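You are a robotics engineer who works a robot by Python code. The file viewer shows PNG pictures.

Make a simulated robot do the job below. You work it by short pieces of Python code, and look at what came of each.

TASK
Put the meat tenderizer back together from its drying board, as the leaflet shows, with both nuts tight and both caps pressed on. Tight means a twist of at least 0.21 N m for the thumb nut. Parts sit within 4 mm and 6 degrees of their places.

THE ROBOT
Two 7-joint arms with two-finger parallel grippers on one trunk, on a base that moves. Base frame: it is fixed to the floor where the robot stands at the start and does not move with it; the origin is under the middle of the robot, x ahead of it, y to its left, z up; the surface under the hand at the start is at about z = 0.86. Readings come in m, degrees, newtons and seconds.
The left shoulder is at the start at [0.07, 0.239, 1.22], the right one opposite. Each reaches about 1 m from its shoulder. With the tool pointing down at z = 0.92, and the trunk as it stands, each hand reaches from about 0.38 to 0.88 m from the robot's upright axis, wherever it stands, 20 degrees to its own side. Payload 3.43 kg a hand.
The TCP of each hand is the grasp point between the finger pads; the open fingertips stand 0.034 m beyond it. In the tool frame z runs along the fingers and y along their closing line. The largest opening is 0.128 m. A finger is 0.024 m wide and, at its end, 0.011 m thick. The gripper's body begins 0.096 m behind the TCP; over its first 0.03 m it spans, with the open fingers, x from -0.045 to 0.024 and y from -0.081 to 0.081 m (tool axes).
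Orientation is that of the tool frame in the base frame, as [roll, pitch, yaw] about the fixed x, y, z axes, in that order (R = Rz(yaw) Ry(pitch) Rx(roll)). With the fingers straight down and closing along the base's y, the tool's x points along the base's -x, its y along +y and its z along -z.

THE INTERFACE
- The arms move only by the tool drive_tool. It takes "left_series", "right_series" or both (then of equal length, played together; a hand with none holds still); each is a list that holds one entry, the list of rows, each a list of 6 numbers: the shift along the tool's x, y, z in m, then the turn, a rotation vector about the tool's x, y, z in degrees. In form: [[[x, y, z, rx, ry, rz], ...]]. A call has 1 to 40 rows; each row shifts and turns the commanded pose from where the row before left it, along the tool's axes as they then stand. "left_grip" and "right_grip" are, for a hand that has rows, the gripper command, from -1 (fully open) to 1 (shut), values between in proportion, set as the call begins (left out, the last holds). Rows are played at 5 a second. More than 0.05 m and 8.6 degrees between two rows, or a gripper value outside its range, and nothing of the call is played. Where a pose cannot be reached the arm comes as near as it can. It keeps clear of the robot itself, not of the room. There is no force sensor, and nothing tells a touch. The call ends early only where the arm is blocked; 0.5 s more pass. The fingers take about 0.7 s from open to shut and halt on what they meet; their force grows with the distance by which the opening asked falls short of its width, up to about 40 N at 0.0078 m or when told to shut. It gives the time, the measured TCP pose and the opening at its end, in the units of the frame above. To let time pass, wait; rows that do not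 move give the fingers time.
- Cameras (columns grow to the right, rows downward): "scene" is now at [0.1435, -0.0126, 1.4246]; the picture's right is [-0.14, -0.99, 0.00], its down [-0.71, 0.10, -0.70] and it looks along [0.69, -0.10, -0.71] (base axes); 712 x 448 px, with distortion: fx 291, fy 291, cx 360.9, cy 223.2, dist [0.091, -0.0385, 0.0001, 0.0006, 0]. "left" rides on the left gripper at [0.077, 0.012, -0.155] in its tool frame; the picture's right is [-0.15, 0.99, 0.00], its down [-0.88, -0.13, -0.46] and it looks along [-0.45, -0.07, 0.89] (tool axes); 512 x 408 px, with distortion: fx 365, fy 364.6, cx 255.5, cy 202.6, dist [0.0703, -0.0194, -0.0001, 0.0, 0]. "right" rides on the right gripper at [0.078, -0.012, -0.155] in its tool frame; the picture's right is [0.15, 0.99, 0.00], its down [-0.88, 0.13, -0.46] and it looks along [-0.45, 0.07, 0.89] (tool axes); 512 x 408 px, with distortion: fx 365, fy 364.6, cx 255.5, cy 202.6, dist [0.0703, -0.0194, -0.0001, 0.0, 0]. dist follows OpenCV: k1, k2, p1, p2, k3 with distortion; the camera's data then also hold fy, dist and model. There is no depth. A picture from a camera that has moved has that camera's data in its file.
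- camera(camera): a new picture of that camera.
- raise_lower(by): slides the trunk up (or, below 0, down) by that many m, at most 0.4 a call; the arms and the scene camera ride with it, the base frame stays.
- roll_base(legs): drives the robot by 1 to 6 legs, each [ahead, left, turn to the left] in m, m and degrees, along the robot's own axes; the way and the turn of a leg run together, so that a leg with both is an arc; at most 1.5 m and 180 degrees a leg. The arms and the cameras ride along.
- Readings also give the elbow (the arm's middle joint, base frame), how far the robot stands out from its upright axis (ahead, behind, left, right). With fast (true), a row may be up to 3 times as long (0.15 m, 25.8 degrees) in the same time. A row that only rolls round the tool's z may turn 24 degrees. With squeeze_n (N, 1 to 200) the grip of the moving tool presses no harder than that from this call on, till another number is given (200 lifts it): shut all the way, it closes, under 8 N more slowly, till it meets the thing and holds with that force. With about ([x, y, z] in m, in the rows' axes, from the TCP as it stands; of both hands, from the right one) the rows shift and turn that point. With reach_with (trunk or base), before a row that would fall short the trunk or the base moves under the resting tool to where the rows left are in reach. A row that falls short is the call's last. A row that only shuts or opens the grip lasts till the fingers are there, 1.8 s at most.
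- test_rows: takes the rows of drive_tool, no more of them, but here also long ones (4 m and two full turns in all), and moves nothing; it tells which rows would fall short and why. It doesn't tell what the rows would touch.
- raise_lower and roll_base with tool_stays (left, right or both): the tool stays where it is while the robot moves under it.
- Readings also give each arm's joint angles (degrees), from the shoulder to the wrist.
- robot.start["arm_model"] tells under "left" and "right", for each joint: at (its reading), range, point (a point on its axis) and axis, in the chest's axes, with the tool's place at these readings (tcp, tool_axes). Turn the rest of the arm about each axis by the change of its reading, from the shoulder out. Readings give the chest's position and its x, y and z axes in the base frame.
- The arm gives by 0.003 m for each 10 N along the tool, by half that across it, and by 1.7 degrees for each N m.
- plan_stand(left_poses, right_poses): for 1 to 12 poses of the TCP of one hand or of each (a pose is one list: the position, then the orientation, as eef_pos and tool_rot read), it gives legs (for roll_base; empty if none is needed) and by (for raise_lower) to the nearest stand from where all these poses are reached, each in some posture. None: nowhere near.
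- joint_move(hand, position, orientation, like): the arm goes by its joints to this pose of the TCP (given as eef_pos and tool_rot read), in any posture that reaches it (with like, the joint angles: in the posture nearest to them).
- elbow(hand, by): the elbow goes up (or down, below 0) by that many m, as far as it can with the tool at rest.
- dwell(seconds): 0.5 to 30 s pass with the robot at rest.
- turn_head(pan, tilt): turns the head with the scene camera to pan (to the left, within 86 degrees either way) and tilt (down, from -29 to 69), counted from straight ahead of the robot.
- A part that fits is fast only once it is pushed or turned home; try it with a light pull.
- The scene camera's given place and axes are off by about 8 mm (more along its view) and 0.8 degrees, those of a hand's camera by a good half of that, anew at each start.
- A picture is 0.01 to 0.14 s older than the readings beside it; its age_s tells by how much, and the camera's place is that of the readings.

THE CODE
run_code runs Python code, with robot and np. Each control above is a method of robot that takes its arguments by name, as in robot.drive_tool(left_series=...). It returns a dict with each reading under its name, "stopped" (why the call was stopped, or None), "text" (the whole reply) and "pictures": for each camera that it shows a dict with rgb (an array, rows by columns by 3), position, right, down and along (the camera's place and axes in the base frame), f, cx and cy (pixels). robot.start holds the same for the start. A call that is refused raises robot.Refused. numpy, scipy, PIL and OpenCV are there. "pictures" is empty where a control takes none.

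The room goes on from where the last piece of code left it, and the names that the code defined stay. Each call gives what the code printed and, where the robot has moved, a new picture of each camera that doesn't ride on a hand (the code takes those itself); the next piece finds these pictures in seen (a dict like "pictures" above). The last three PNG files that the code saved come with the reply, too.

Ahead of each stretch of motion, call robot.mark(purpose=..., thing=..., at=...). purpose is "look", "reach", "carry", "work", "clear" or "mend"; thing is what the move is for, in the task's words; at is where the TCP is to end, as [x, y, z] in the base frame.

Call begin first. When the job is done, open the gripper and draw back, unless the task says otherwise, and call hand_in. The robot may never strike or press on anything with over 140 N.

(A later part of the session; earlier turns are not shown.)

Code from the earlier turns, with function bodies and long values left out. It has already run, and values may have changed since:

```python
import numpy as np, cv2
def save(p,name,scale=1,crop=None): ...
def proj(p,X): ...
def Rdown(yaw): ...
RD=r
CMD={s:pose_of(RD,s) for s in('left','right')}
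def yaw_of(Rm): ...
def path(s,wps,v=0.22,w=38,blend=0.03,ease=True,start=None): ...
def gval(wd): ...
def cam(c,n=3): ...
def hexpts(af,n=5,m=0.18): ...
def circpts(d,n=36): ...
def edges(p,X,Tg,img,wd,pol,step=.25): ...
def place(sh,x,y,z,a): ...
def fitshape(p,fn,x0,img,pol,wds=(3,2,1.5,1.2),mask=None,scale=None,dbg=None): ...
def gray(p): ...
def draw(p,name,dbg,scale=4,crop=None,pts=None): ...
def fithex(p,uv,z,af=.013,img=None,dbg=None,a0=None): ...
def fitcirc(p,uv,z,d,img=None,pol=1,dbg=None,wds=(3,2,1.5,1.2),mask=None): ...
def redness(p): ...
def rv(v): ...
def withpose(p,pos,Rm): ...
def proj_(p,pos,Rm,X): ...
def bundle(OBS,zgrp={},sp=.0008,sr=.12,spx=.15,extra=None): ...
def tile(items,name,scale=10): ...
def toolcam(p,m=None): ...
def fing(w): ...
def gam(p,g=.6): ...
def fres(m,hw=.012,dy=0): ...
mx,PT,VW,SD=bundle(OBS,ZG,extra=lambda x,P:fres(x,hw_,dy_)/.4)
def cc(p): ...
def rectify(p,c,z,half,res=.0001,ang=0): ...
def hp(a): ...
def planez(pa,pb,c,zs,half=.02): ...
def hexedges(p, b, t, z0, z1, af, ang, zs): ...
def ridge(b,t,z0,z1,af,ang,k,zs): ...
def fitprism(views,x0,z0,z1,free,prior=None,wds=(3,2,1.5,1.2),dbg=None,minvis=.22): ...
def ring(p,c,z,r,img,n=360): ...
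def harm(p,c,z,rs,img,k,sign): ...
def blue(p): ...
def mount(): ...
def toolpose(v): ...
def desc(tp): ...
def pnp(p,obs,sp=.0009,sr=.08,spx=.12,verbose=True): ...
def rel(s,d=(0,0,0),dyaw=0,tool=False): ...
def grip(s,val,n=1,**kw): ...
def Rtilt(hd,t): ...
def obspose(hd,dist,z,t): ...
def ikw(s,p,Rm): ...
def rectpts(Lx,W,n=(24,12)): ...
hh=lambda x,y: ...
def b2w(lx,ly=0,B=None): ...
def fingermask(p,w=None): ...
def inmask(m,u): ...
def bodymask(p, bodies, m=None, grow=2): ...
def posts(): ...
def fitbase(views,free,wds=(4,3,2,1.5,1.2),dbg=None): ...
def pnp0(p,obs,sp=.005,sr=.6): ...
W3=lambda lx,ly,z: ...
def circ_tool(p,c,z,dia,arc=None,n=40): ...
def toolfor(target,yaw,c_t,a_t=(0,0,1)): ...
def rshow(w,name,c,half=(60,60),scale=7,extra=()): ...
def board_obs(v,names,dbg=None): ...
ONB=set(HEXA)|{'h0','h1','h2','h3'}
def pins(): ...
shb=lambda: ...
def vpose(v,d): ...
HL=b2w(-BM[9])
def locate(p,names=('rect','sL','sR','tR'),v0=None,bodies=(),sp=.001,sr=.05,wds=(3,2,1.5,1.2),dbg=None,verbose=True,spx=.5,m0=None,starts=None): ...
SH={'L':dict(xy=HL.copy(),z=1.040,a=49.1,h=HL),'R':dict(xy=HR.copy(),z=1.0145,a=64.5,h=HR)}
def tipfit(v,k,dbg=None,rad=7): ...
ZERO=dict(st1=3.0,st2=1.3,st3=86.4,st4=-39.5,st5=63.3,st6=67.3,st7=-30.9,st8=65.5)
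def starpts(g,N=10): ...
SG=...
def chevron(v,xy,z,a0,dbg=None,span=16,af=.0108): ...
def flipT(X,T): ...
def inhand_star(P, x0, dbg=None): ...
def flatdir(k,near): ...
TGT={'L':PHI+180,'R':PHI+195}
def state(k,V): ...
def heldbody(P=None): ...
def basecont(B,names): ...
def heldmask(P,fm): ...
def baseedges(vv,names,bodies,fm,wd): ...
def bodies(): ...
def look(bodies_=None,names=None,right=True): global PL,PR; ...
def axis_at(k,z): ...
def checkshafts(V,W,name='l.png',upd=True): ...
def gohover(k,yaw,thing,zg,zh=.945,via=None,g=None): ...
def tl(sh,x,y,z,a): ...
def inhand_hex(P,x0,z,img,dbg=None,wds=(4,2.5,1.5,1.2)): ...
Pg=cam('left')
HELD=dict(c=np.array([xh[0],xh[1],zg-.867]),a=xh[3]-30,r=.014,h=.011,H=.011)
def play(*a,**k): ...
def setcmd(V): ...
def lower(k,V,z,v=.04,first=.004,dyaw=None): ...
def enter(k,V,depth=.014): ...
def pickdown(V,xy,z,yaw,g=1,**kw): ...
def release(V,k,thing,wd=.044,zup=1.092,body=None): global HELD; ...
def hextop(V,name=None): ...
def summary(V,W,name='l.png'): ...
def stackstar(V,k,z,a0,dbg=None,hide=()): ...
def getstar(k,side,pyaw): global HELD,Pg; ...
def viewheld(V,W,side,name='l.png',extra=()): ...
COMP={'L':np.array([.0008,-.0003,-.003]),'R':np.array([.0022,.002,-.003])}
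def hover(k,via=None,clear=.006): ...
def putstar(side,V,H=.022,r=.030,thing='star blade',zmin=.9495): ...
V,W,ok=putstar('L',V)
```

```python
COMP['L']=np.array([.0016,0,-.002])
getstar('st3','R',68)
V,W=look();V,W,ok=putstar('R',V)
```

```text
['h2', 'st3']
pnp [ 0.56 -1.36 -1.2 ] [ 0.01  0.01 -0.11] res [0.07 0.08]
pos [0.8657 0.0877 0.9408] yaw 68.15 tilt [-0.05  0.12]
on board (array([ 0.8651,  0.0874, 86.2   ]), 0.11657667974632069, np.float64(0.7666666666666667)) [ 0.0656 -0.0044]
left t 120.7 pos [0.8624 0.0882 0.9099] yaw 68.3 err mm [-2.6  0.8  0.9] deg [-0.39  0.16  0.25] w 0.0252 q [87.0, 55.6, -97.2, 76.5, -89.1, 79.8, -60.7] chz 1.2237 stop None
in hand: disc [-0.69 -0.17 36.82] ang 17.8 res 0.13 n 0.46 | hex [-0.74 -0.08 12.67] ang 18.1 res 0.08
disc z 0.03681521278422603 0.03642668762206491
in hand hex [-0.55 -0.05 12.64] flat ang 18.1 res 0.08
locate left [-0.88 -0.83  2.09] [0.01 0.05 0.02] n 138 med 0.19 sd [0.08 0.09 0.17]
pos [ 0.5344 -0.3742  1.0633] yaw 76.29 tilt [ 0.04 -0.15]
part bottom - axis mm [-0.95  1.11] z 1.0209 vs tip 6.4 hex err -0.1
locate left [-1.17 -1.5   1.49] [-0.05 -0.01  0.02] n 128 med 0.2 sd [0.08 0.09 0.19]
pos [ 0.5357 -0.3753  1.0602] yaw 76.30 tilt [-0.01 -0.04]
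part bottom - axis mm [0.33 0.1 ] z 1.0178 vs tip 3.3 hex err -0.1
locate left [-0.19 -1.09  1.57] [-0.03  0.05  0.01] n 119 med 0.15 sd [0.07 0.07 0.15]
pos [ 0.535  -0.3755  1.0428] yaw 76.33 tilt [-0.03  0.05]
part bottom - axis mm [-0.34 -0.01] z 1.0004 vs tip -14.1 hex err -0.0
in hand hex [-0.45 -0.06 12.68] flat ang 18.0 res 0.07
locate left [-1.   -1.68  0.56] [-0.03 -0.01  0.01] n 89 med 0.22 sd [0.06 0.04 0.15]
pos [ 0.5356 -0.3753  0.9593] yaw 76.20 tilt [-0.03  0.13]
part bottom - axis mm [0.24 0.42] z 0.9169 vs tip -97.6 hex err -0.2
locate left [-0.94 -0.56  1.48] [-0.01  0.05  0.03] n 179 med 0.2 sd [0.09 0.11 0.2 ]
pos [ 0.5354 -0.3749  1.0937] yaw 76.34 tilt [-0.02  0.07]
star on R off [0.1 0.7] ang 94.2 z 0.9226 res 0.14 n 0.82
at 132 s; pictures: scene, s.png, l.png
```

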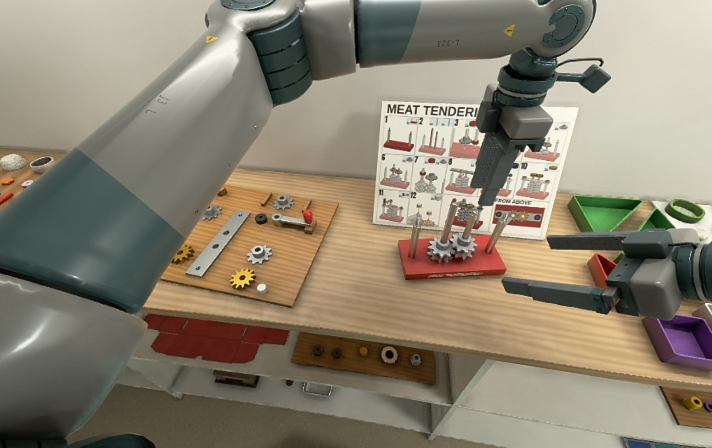

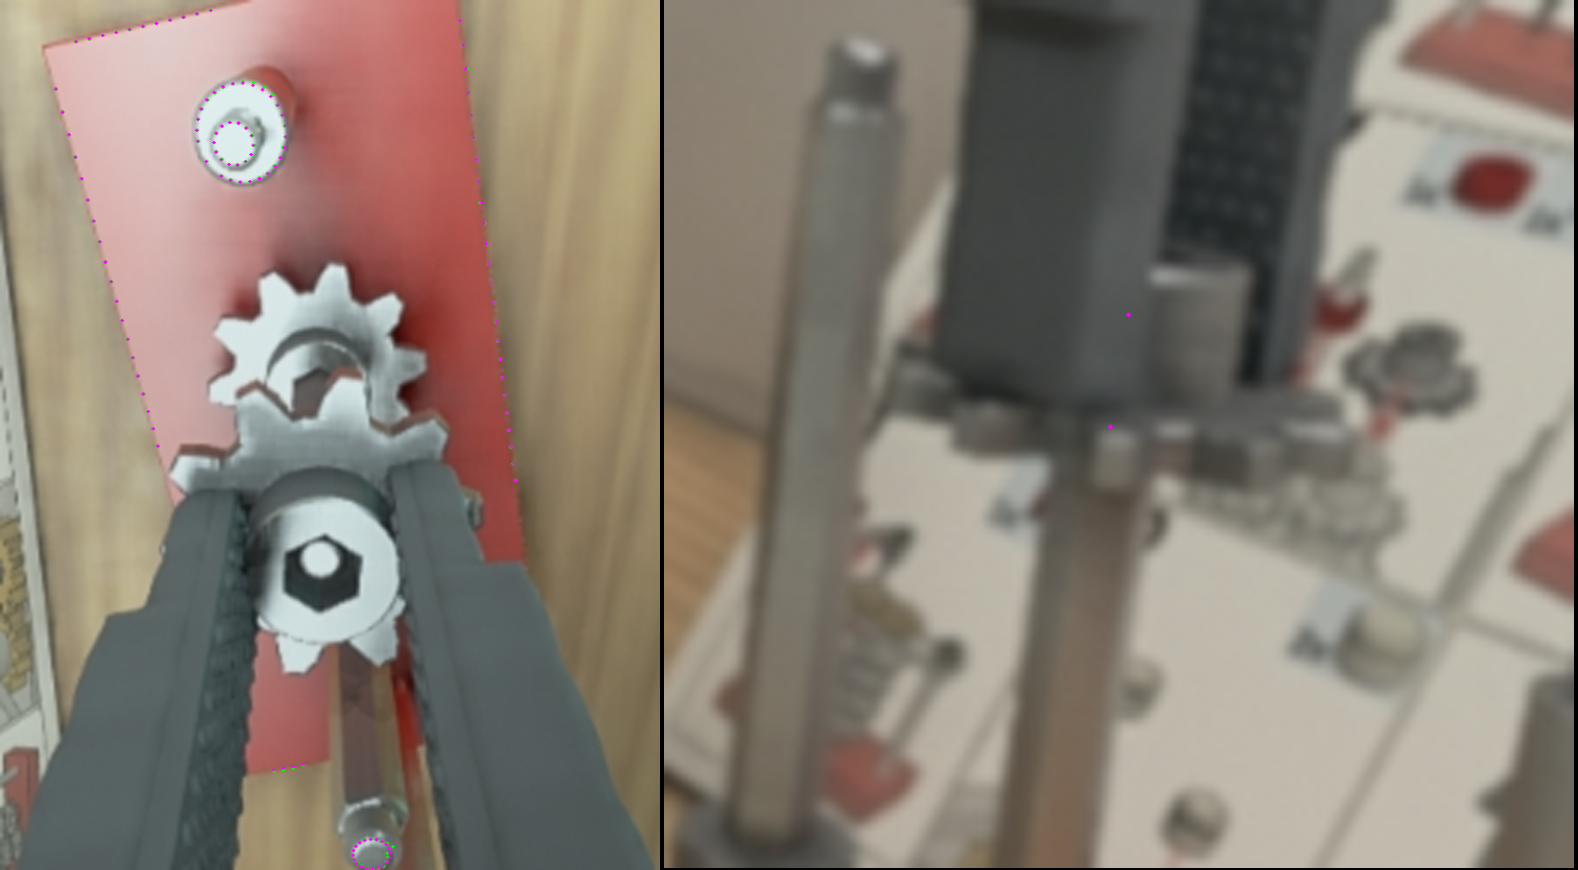

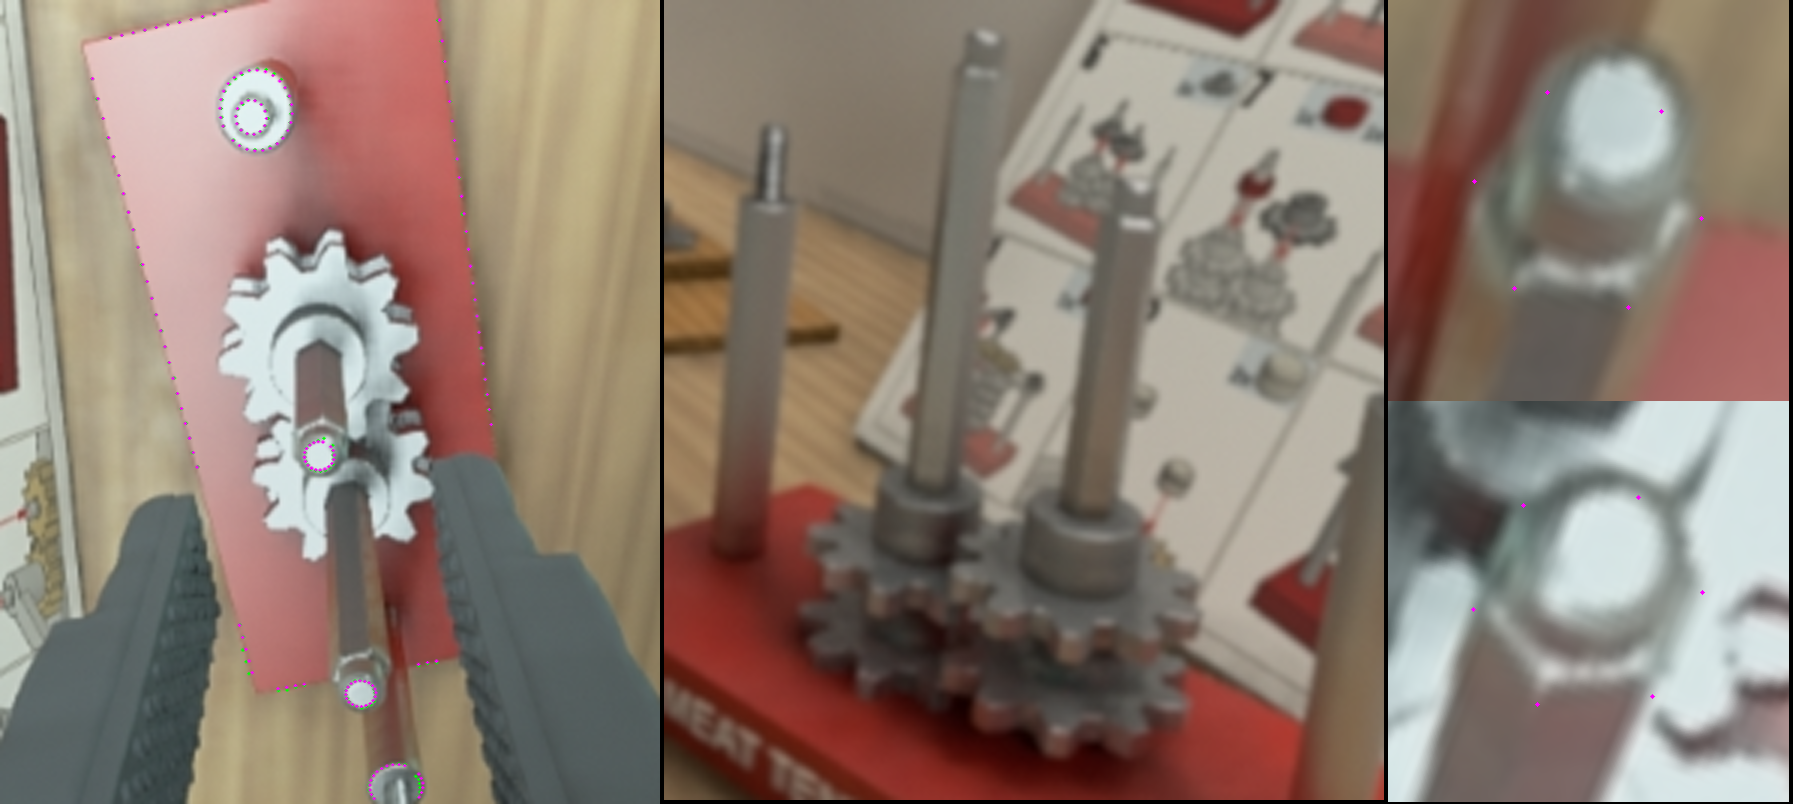

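```python
def enter(k,V,depth=.014):
    Xb,da=state(k,V);s=SH[k]
    for i in range(2):
        if np.linalg.norm(Xb[:2]-s['xy'])>.0022 or abs(da)>3:
            lower(k,V,min(Xb[2],s['z']+.003));V,W=look(right=False);Xb,da=state(k,V)
    lower(k,V,s['z']-depth);V,W=look();Xb,da=state(k,V);ok=abs(Xb[2]-(s['z']-depth))<.0018
    return V,W,ok
COMP['R']=np.array([.0026,.0014,-.003])
getstar('st1','L',-2)
V,W=look();V,W,ok=putstar('L',V)
```

```text
['st1', 'g1']
pnp [ 0.62  1.55 -1.55] [ 0.05 -0.01 -0.06] res [0.05 0.06]
pos [0.7394 0.3253 0.9407] yaw -1.80 tilt [0.01 0.  ]
on board (array([0.7369, 0.3233, 2.8977]), 0.12295581684537822, np.float64(0.8111111111111111)) [ 0.0013 -0.0012]
left t 139.9 pos [0.7365 0.3229 0.9111] yaw -2.3 err mm [-0.4 -0.4  2.1] deg [ 0.01  0.17 -0.22] w 0.0255 q [81.7, 89.6, -92.5, 102.6, -92.4, 79.3, -138.9] chz 1.2201 stop None
in hand: disc [ 0.02 -0.08 36.35] ang 5.2 res 0.12 n 0.40 | hex [ 0.02 -0.08 12.59] ang 6.5 res 0.09
disc z 0.03634840606408407 0.038349229470651114
in hand hex [ 0.2  -0.05 12.56] flat ang 6.5 res 0.09
locate left [0.08 0.13 1.01] [-0.02 -0.02  0.03] n 86 med 0.24 sd [0.13 0.15 0.36]
pos [ 0.5427 -0.3319  1.0896] yaw 75.22 tilt [ 0.03 -0.11]
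part bottom - axis mm [-1.13 -1.67] z 1.0477 vs tip 7.7 hex err -0.1
locate left [ 0.59 -0.37  1.31] [-0.01 -0.01  0.01] n 95 med 0.16 sd [0.11 0.13 0.29]
pos [ 0.5443 -0.3304  1.068 ] yaw 75.36 tilt [-0.01  0.  ]
part bottom - axis mm [ 0.46 -0.09] z 1.0261 vs tip -13.9 hex err 0.0
in hand hex [ 0.24 -0.02 12.59] flat ang 5.9 res 0.10
locate left [0.52 1.19 0.82] [-0.    0.01  0.01] n 52 med 0.14 sd [0.09 0.25 0.26]
pos [ 0.5446 -0.3285  0.9716] yaw 75.30 tilt [-0.06  0.07]
part bottom - axis mm [0.73 1.94] z 0.9296 vs tip -110.4 hex err -0.0
locate left [-0.69  0.13  1.15] [-0.01 -0.    0.02] n 136 med 0.26 sd [0.11 0.14 0.35]
pos [ 0.5433 -0.3304  1.0919] yaw 75.27 tilt [-0.04  0.01]
star on L off [ 0.2 -0. ] ang 80.7 z 0.9343 res 0.13 n 0.67
at 152 s; pictures: scene, s.png, l.png
```

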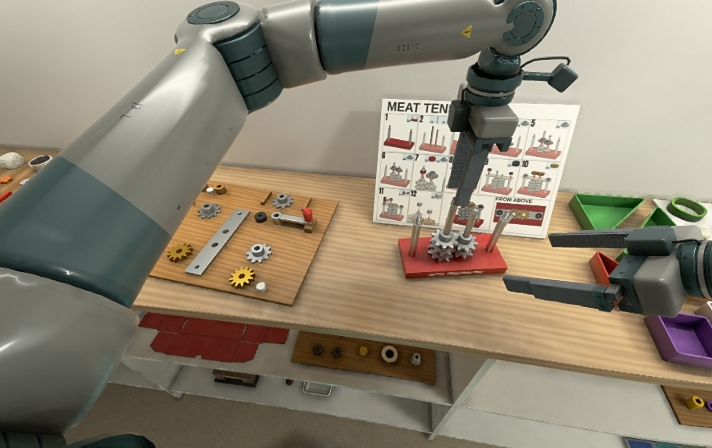

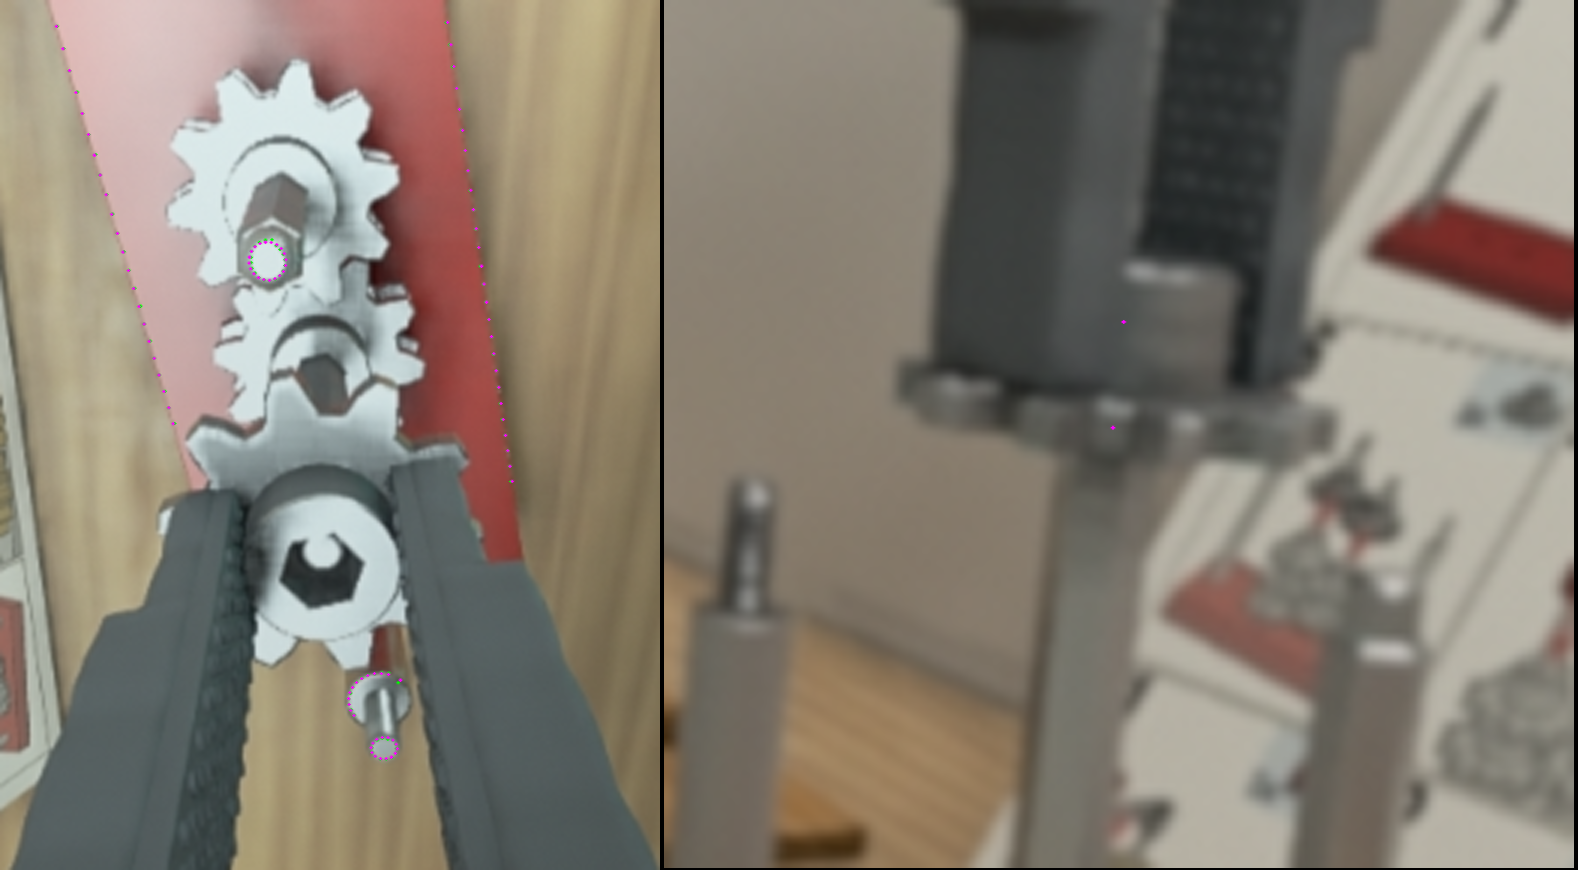

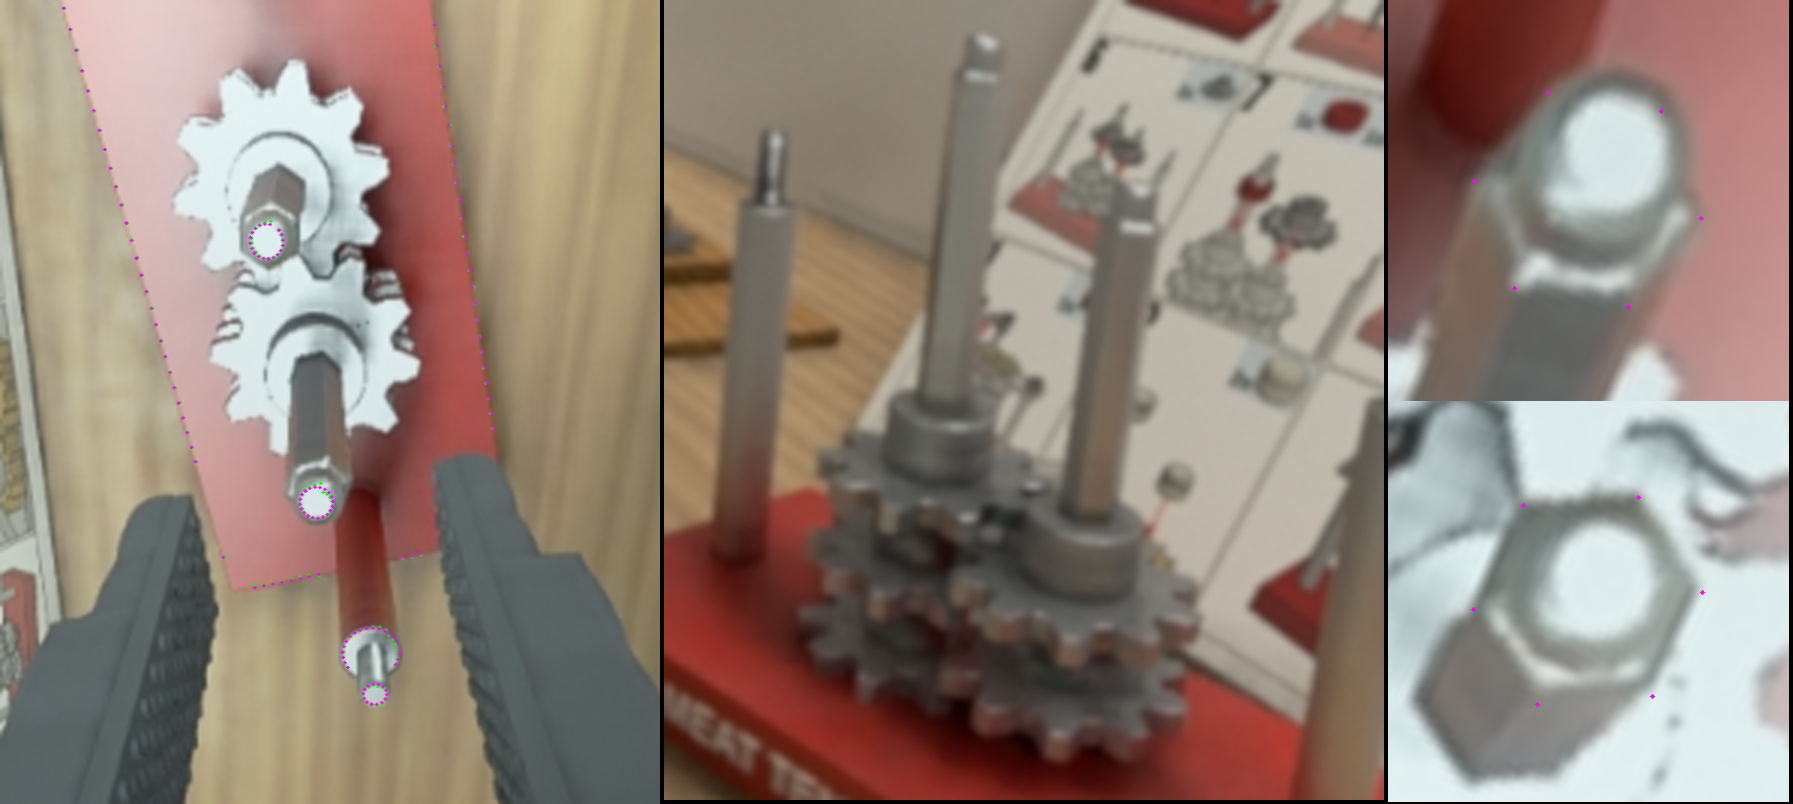

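```python
for k,y in(('st2',-8),('st7',-33),('st4',-45),('st4',125),('sp1',30)): print(k,ikw('left',np.r_[PT[k][:2],.909],Rdown(y)))
COMP['L']=np.array([.0022,.0008,-.003])
getstar('st2','R',-8)
V,W=look();V,W,ok=putstar('R',V)
```

```text
st2 (array([  84.,   67.,  -92.,   81.,  -91.,   82., -144.]), np.float64(0.0), 28, array([0.585, 0.407, 1.193]))
st7 (array([  84.,   67.,  -94.,  119.,  -97.,   83., -130.]), np.float64(0.0), 25, array([0.588, 0.401, 1.192]))
st4 (array([  86.,   49.,  -95.,   78.,  -91.,   82., -165.]), np.float64(0.0), 7, array([0.641, 0.279, 1.193]))
st4 (array([ 87.,  49., -96.,  78., -90.,  82.,   5.]), np.float64(0.0), 33, array([0.641, 0.279, 1.194]))
sp1 (array([  84.,   65.,  -92.,   66.,  -89.,   82., -119.]), np.float64(0.0), 33, array([0.593, 0.394, 1.191]))
['st2', 'h3']
pnp [ 0.81 -0.03 -0.19] [-0.   -0.01  0.02] res [0.01 0.01]
pos [0.8495 0.1998 0.9403] yaw -7.93 tilt [-0.13  0.  ]
on board (array([0.8466, 0.1987, 1.1787]), 0.1265728358741547, np.float64(0.7666666666666667)) [-0.0294  0.0103]
left t 158.0 pos [0.8443 0.1968 0.9101] yaw -7.9 err mm [-2.4 -1.9  1.1] deg [-0.06  0.08  0.08] w 0.0253 q [78.4, 67.8, -85.3, 82.4, -93.5, 83.4, -143.1] chz 1.2251 stop None
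in hand: disc [-0.7  -0.17 36.49] ang 9.2 res 0.12 n 0.41 | hex [-0.82 -0.09 12.63] ang 9.6 res 0.10
pnp [ 1.72 -0.17 -0.31] [ 0.   -0.01  0.  ] res [0.01 0.01]
disc z 0.036486529024188585 0.03611721230168141
in hand hex [-0.64 -0.07 12.6 ] flat ang 9.6 res 0.10
locate left [-0.9  -0.43  2.15] [0.01 0.02 0.05] n 122 med 0.2 sd [0.08 0.09 0.2 ]
pos [ 0.534  -0.3755  1.0642] yaw 84.86 tilt [ 0.32 -0.1 ]
part bottom - axis mm [-1.2   0.01] z 1.0221 vs tip 7.6 hex err -0.1
locate left [ 0.18 -0.77  1.  ] [-0.01 -0.01  0.03] n 111 med 0.19 sd [0.08 0.07 0.19]
pos [ 0.5356 -0.3754  1.0421] yaw 84.83 tilt [ 0.24 -0.06]
part bottom - axis mm [0.34 0.19] z 1.0000 vs tip -14.5 hex err -0.2
in hand hex [-0.51 -0.07 12.7 ] flat ang 9.5 res 0.10
locate left [-0.55 -1.55  0.35] [0.01 0.09 0.  ] n 101 med 0.22 sd [0.06 0.06 0.18]
pos [ 0.5347 -0.3757  0.9813] yaw 84.82 tilt [0.35 0.01]
part bottom - axis mm [-0.46 -0.02] z 0.9392 vs tip -75.3 hex err -0.2
locate left [ 0.87 -1.43  1.38] [-0.02 -0.02  0.04] n 170 med 0.2 sd [0.09 0.1  0.22]
pos [ 0.5354 -0.3755  1.093 ] yaw 84.89 tilt [-0.22  0.13]
star on R off [-0.6  0.4] ang 94.4 z 0.9444 res 0.13 n 0.78
at 169 s; pictures: scene, s.png, l.png
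```

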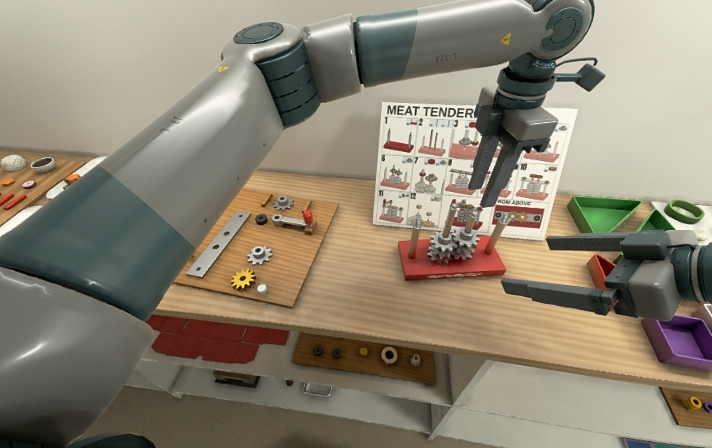

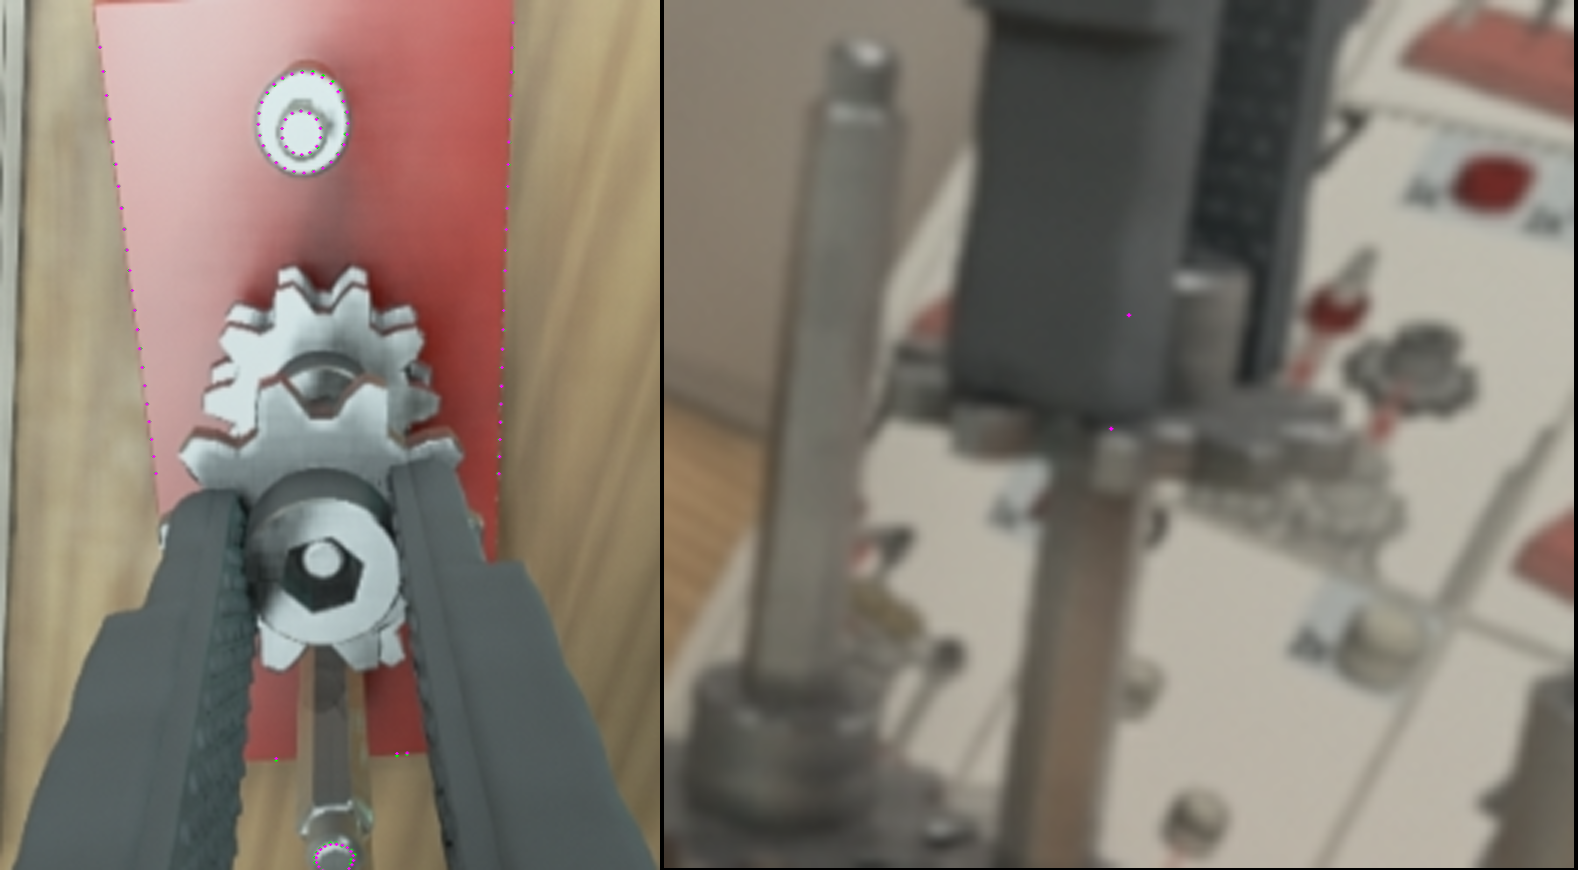

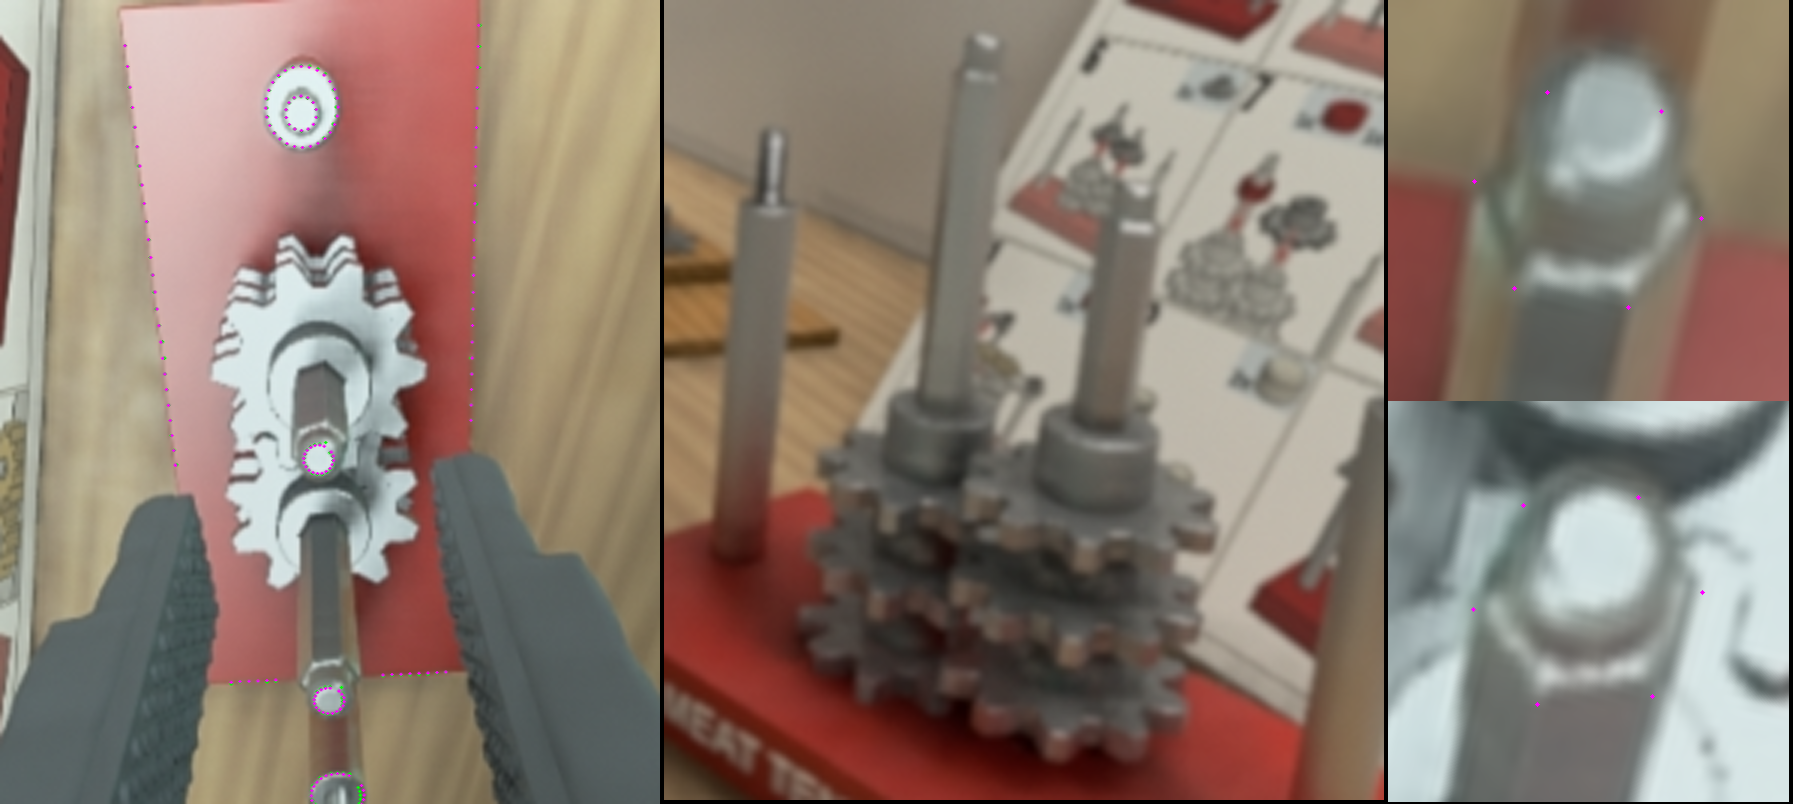

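```python
ZERO['st7']=149.1;ZERO['st4']=140.5
getstar('st7','L',143)
V,W=look();V,W,ok=putstar('L',V)
```

```text
['h2', 'g1', 'st7', 'g2', 'h1']
pnp [-0.01  0.66 -1.49] [0.04 0.01 0.07] res [0.08 0.04 0.11 0.03 0.19]
pos [0.664  0.0767 0.9414] yaw 142.80 tilt [-0.11 -0.3 ]
on board (array([  0.6625,   0.0748, 149.0382]), 0.11073919739137007, np.float64(0.7777777777777778)) [-0.0086 -0.0771]
left t 175.1 pos [0.6615 0.0756 0.912 ] yaw 143.3 err mm [-1.   0.8  3. ] deg [-0.12  0.21  0.38] w 0.0257 q [77.7, 66.7, -87.2, 119.2, -98.3, 84.7, 46.2] chz 1.2231 stop None
in hand: disc [-0.2  -0.04 36.61] ang 6.4 res 0.11 n 0.41 | hex [-0.25 -0.03 12.66] ang 6.7 res 0.07
pnp [-0.34 -0.45 -0.3 ] [ 0.01  0.03 -0.04] res [0.05 0.05]
disc z 0.036605443266807196 0.03722177976434449
in hand hex [-0.3  -0.04 12.67] flat ang 6.7 res 0.07
locate left [-1.17  0.34  1.27] [-0.01  0.03  0.03] n 85 med 0.19 sd [0.13 0.15 0.35]
pos [ 0.5449 -0.3322  1.0874] yaw 74.23 tilt [ 0.14 -0.  ]
part bottom - axis mm [ 1.25 -1.39] z 1.0446 vs tip 4.6 hex err 0.1
locate left [-0.34 -0.23  1.19] [-0.02 -0.03  0.04] n 92 med 0.24 sd [0.12 0.13 0.34]
pos [ 0.5434 -0.3309  1.0694] yaw 74.19 tilt [-0.02  0.08]
part bottom - axis mm [-0.38 -0.01] z 1.0267 vs tip -13.3 hex err 0.1
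in hand hex [-0.22 -0.03 12.61] flat ang 6.6 res 0.09
locate left [0.37 1.14 1.46] [0.01 0.02 0.  ] n 67 med 0.19 sd [0.08 0.13 0.23]
pos [ 0.5442 -0.3294  0.9949] yaw 74.14 tilt [-0.02  0.04]
part bottom - axis mm [0.51 1.5 ] z 0.9522 vs tip -87.8 hex err 0.0
locate left [0.64 1.7  1.57] [-0.01 -0.02  0.01] n 141 med 0.22 sd [0.1  0.14 0.35]
pos [ 0.5436 -0.3312  1.0919] yaw 74.30 tilt [-0.05  0.01]
star on L off [0.1 0.1] ang 80.8 z 0.9561 res 0.12 n 0.71
at 184 s; pictures: scene, s.png, l.png
```

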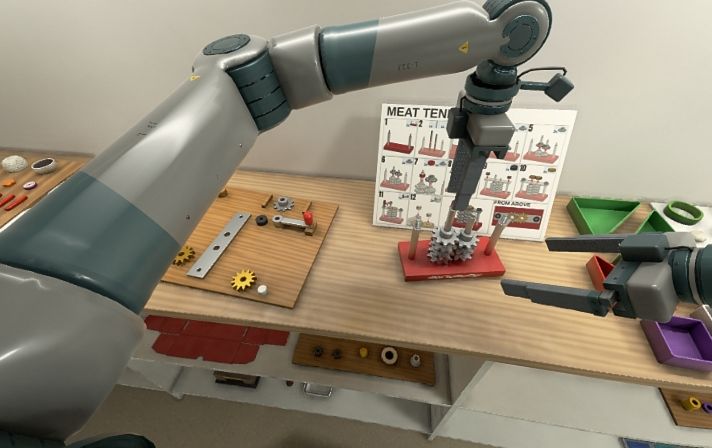

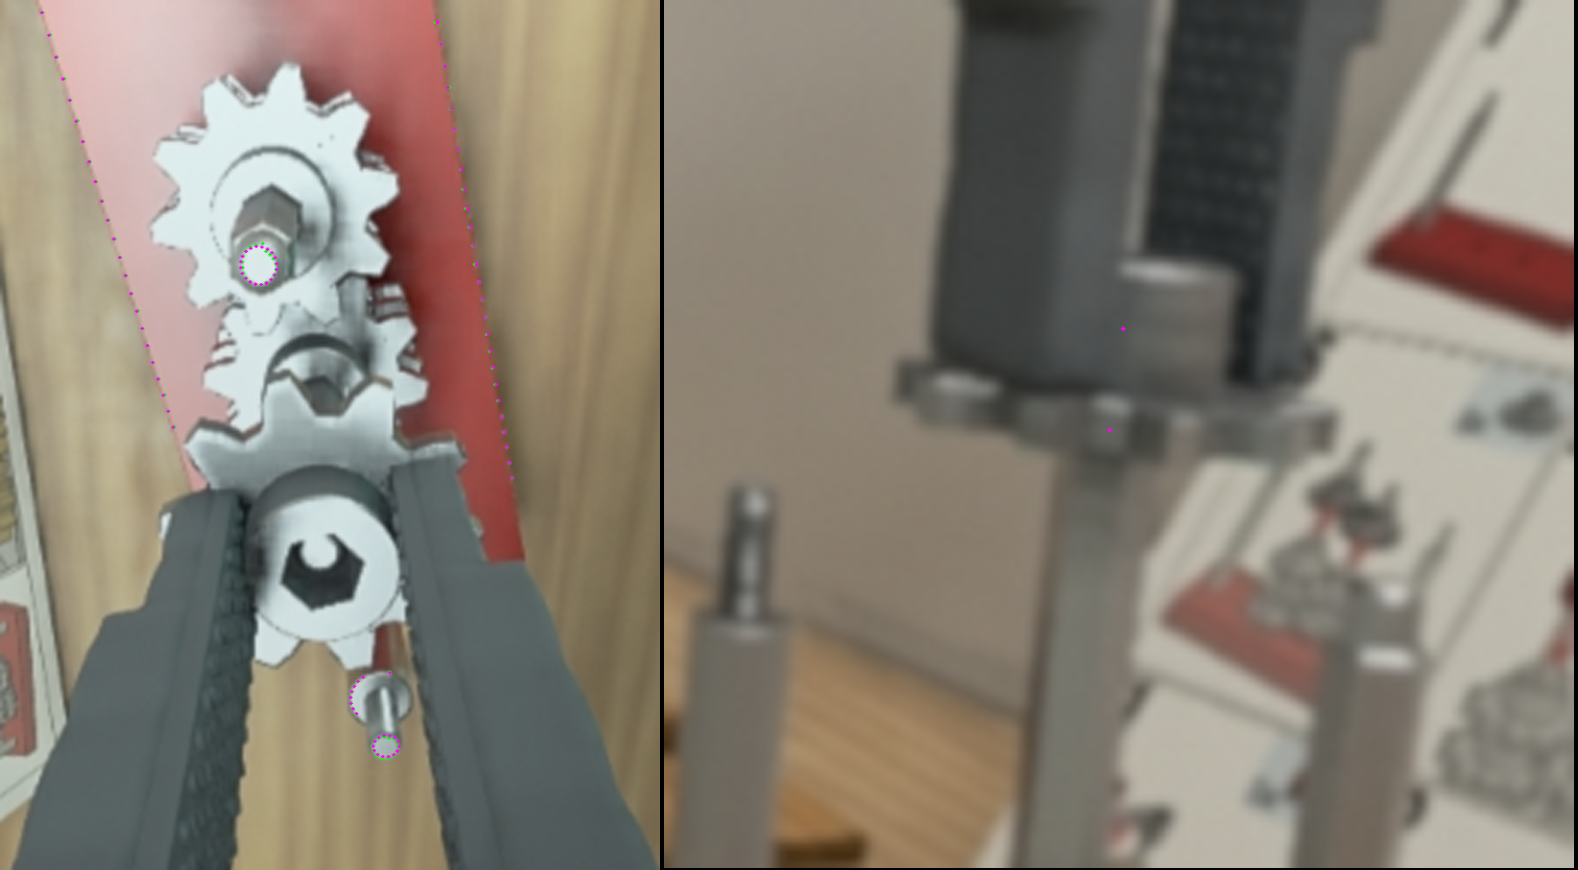

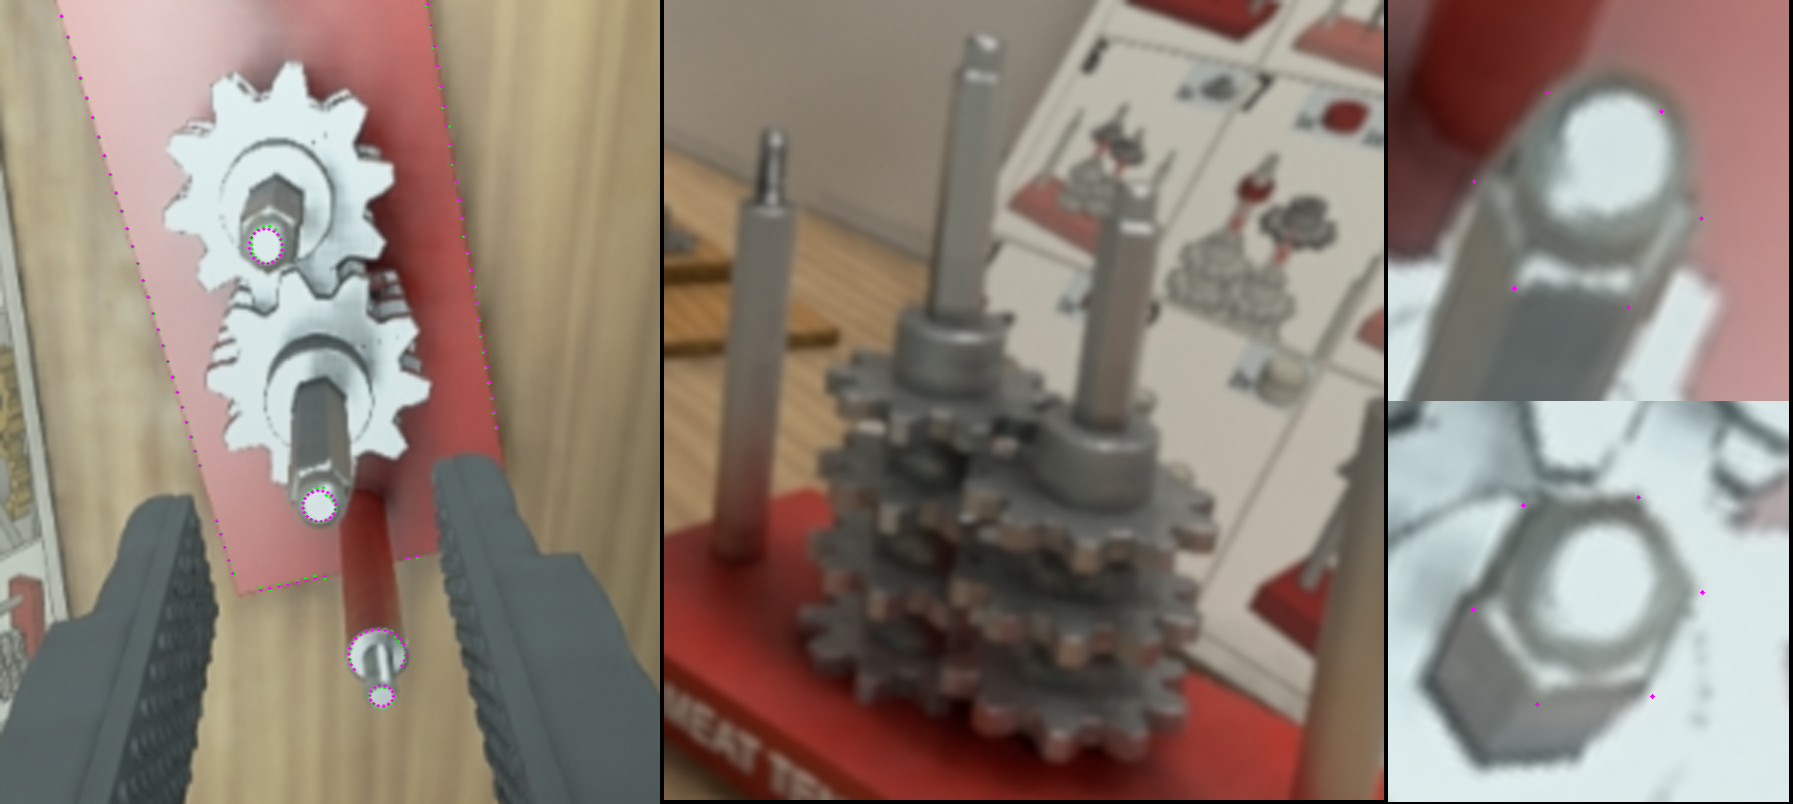

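```python
getstar('st4','R',125)
V,W=look();V,W,ok=putstar('R',V);print(RD['left_elbow'],RD['left_joint angles'])
```

```text
['st4']
pnp [ 0.7  -0.84 -0.42] [-0.01 -0.01  0.  ] res [0.01]
pos [0.8388 0.008  0.9438] yaw 124.84 tilt [ 0.1  -0.16]
on board (array([  0.8363,   0.0072, 140.3995]), 0.13587370685719027, np.float64(0.7888888888888889)) [-0.0197 -0.0943]
left t 190.3 pos [0.8347 0.0078 0.9099] yaw 124.9 err mm [-1.6  0.5  0.9] deg [-0.06 -0.04 -0.07] w 0.0248 q [80.2, 49.4, -85.2, 79.8, -95.9, 86.0, 5.4] chz 1.2235 stop None
in hand: disc [-0.23 -0.09 36.46] ang 15.3 res 0.10 n 0.43 | hex [-0.39 -0.07 12.75] ang 14.8 res 0.11
disc z 0.036455640059192974 0.037176570285628374
in hand hex [-0.21 -0.05 12.72] flat ang 14.9 res 0.11
locate left [-0.62 -0.82  1.84] [-0.02 -0.01  0.04] n 129 med 0.18 sd [0.08 0.08 0.2 ]
pos [ 0.5363 -0.3748  1.0594] yaw 78.80 tilt [-0.18  0.02]
part bottom - axis mm [0.76 0.4 ] z 1.0174 vs tip 2.9 hex err -0.1
locate left [0.49 0.12 1.74] [ 0.   -0.01  0.02] n 116 med 0.2 sd [0.08 0.07 0.16]
pos [ 0.5356 -0.3743  1.0429] yaw 78.79 tilt [-0.2   0.02]
part bottom - axis mm [0.07 0.88] z 1.0008 vs tip -13.7 hex err -0.1
in hand hex [-0.11 -0.04 12.67] flat ang 14.6 res 0.07
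locate left [ 0.7  -0.85  0.15] [0.01 0.   0.03] n 97 med 0.14 sd [0.07 0.05 0.15]
pos [ 0.5357 -0.3751  1.0044] yaw 78.77 tilt [ 0.28 -0.02]
part bottom - axis mm [0.5 0.1] z 0.9624 vs tip -52.1 hex err -0.1
locate left [-1.11 -0.78  1.79] [-0.03  0.04  0.05] n 182 med 0.23 sd [0.09 0.11 0.2 ]
pos [ 0.5344 -0.3764  1.0921] yaw 78.78 tilt [0.33 0.04]
star on R off [0.1 0.1] ang 94.5 z 0.9678 res 0.14 n 0.71
[0.5922, -0.0421, 1.2707] [96.0, 3.8, -81.5, 79.2, -86.2, 99.8, 5.1]
at 200 s; pictures: scene, s.png, l.png
```

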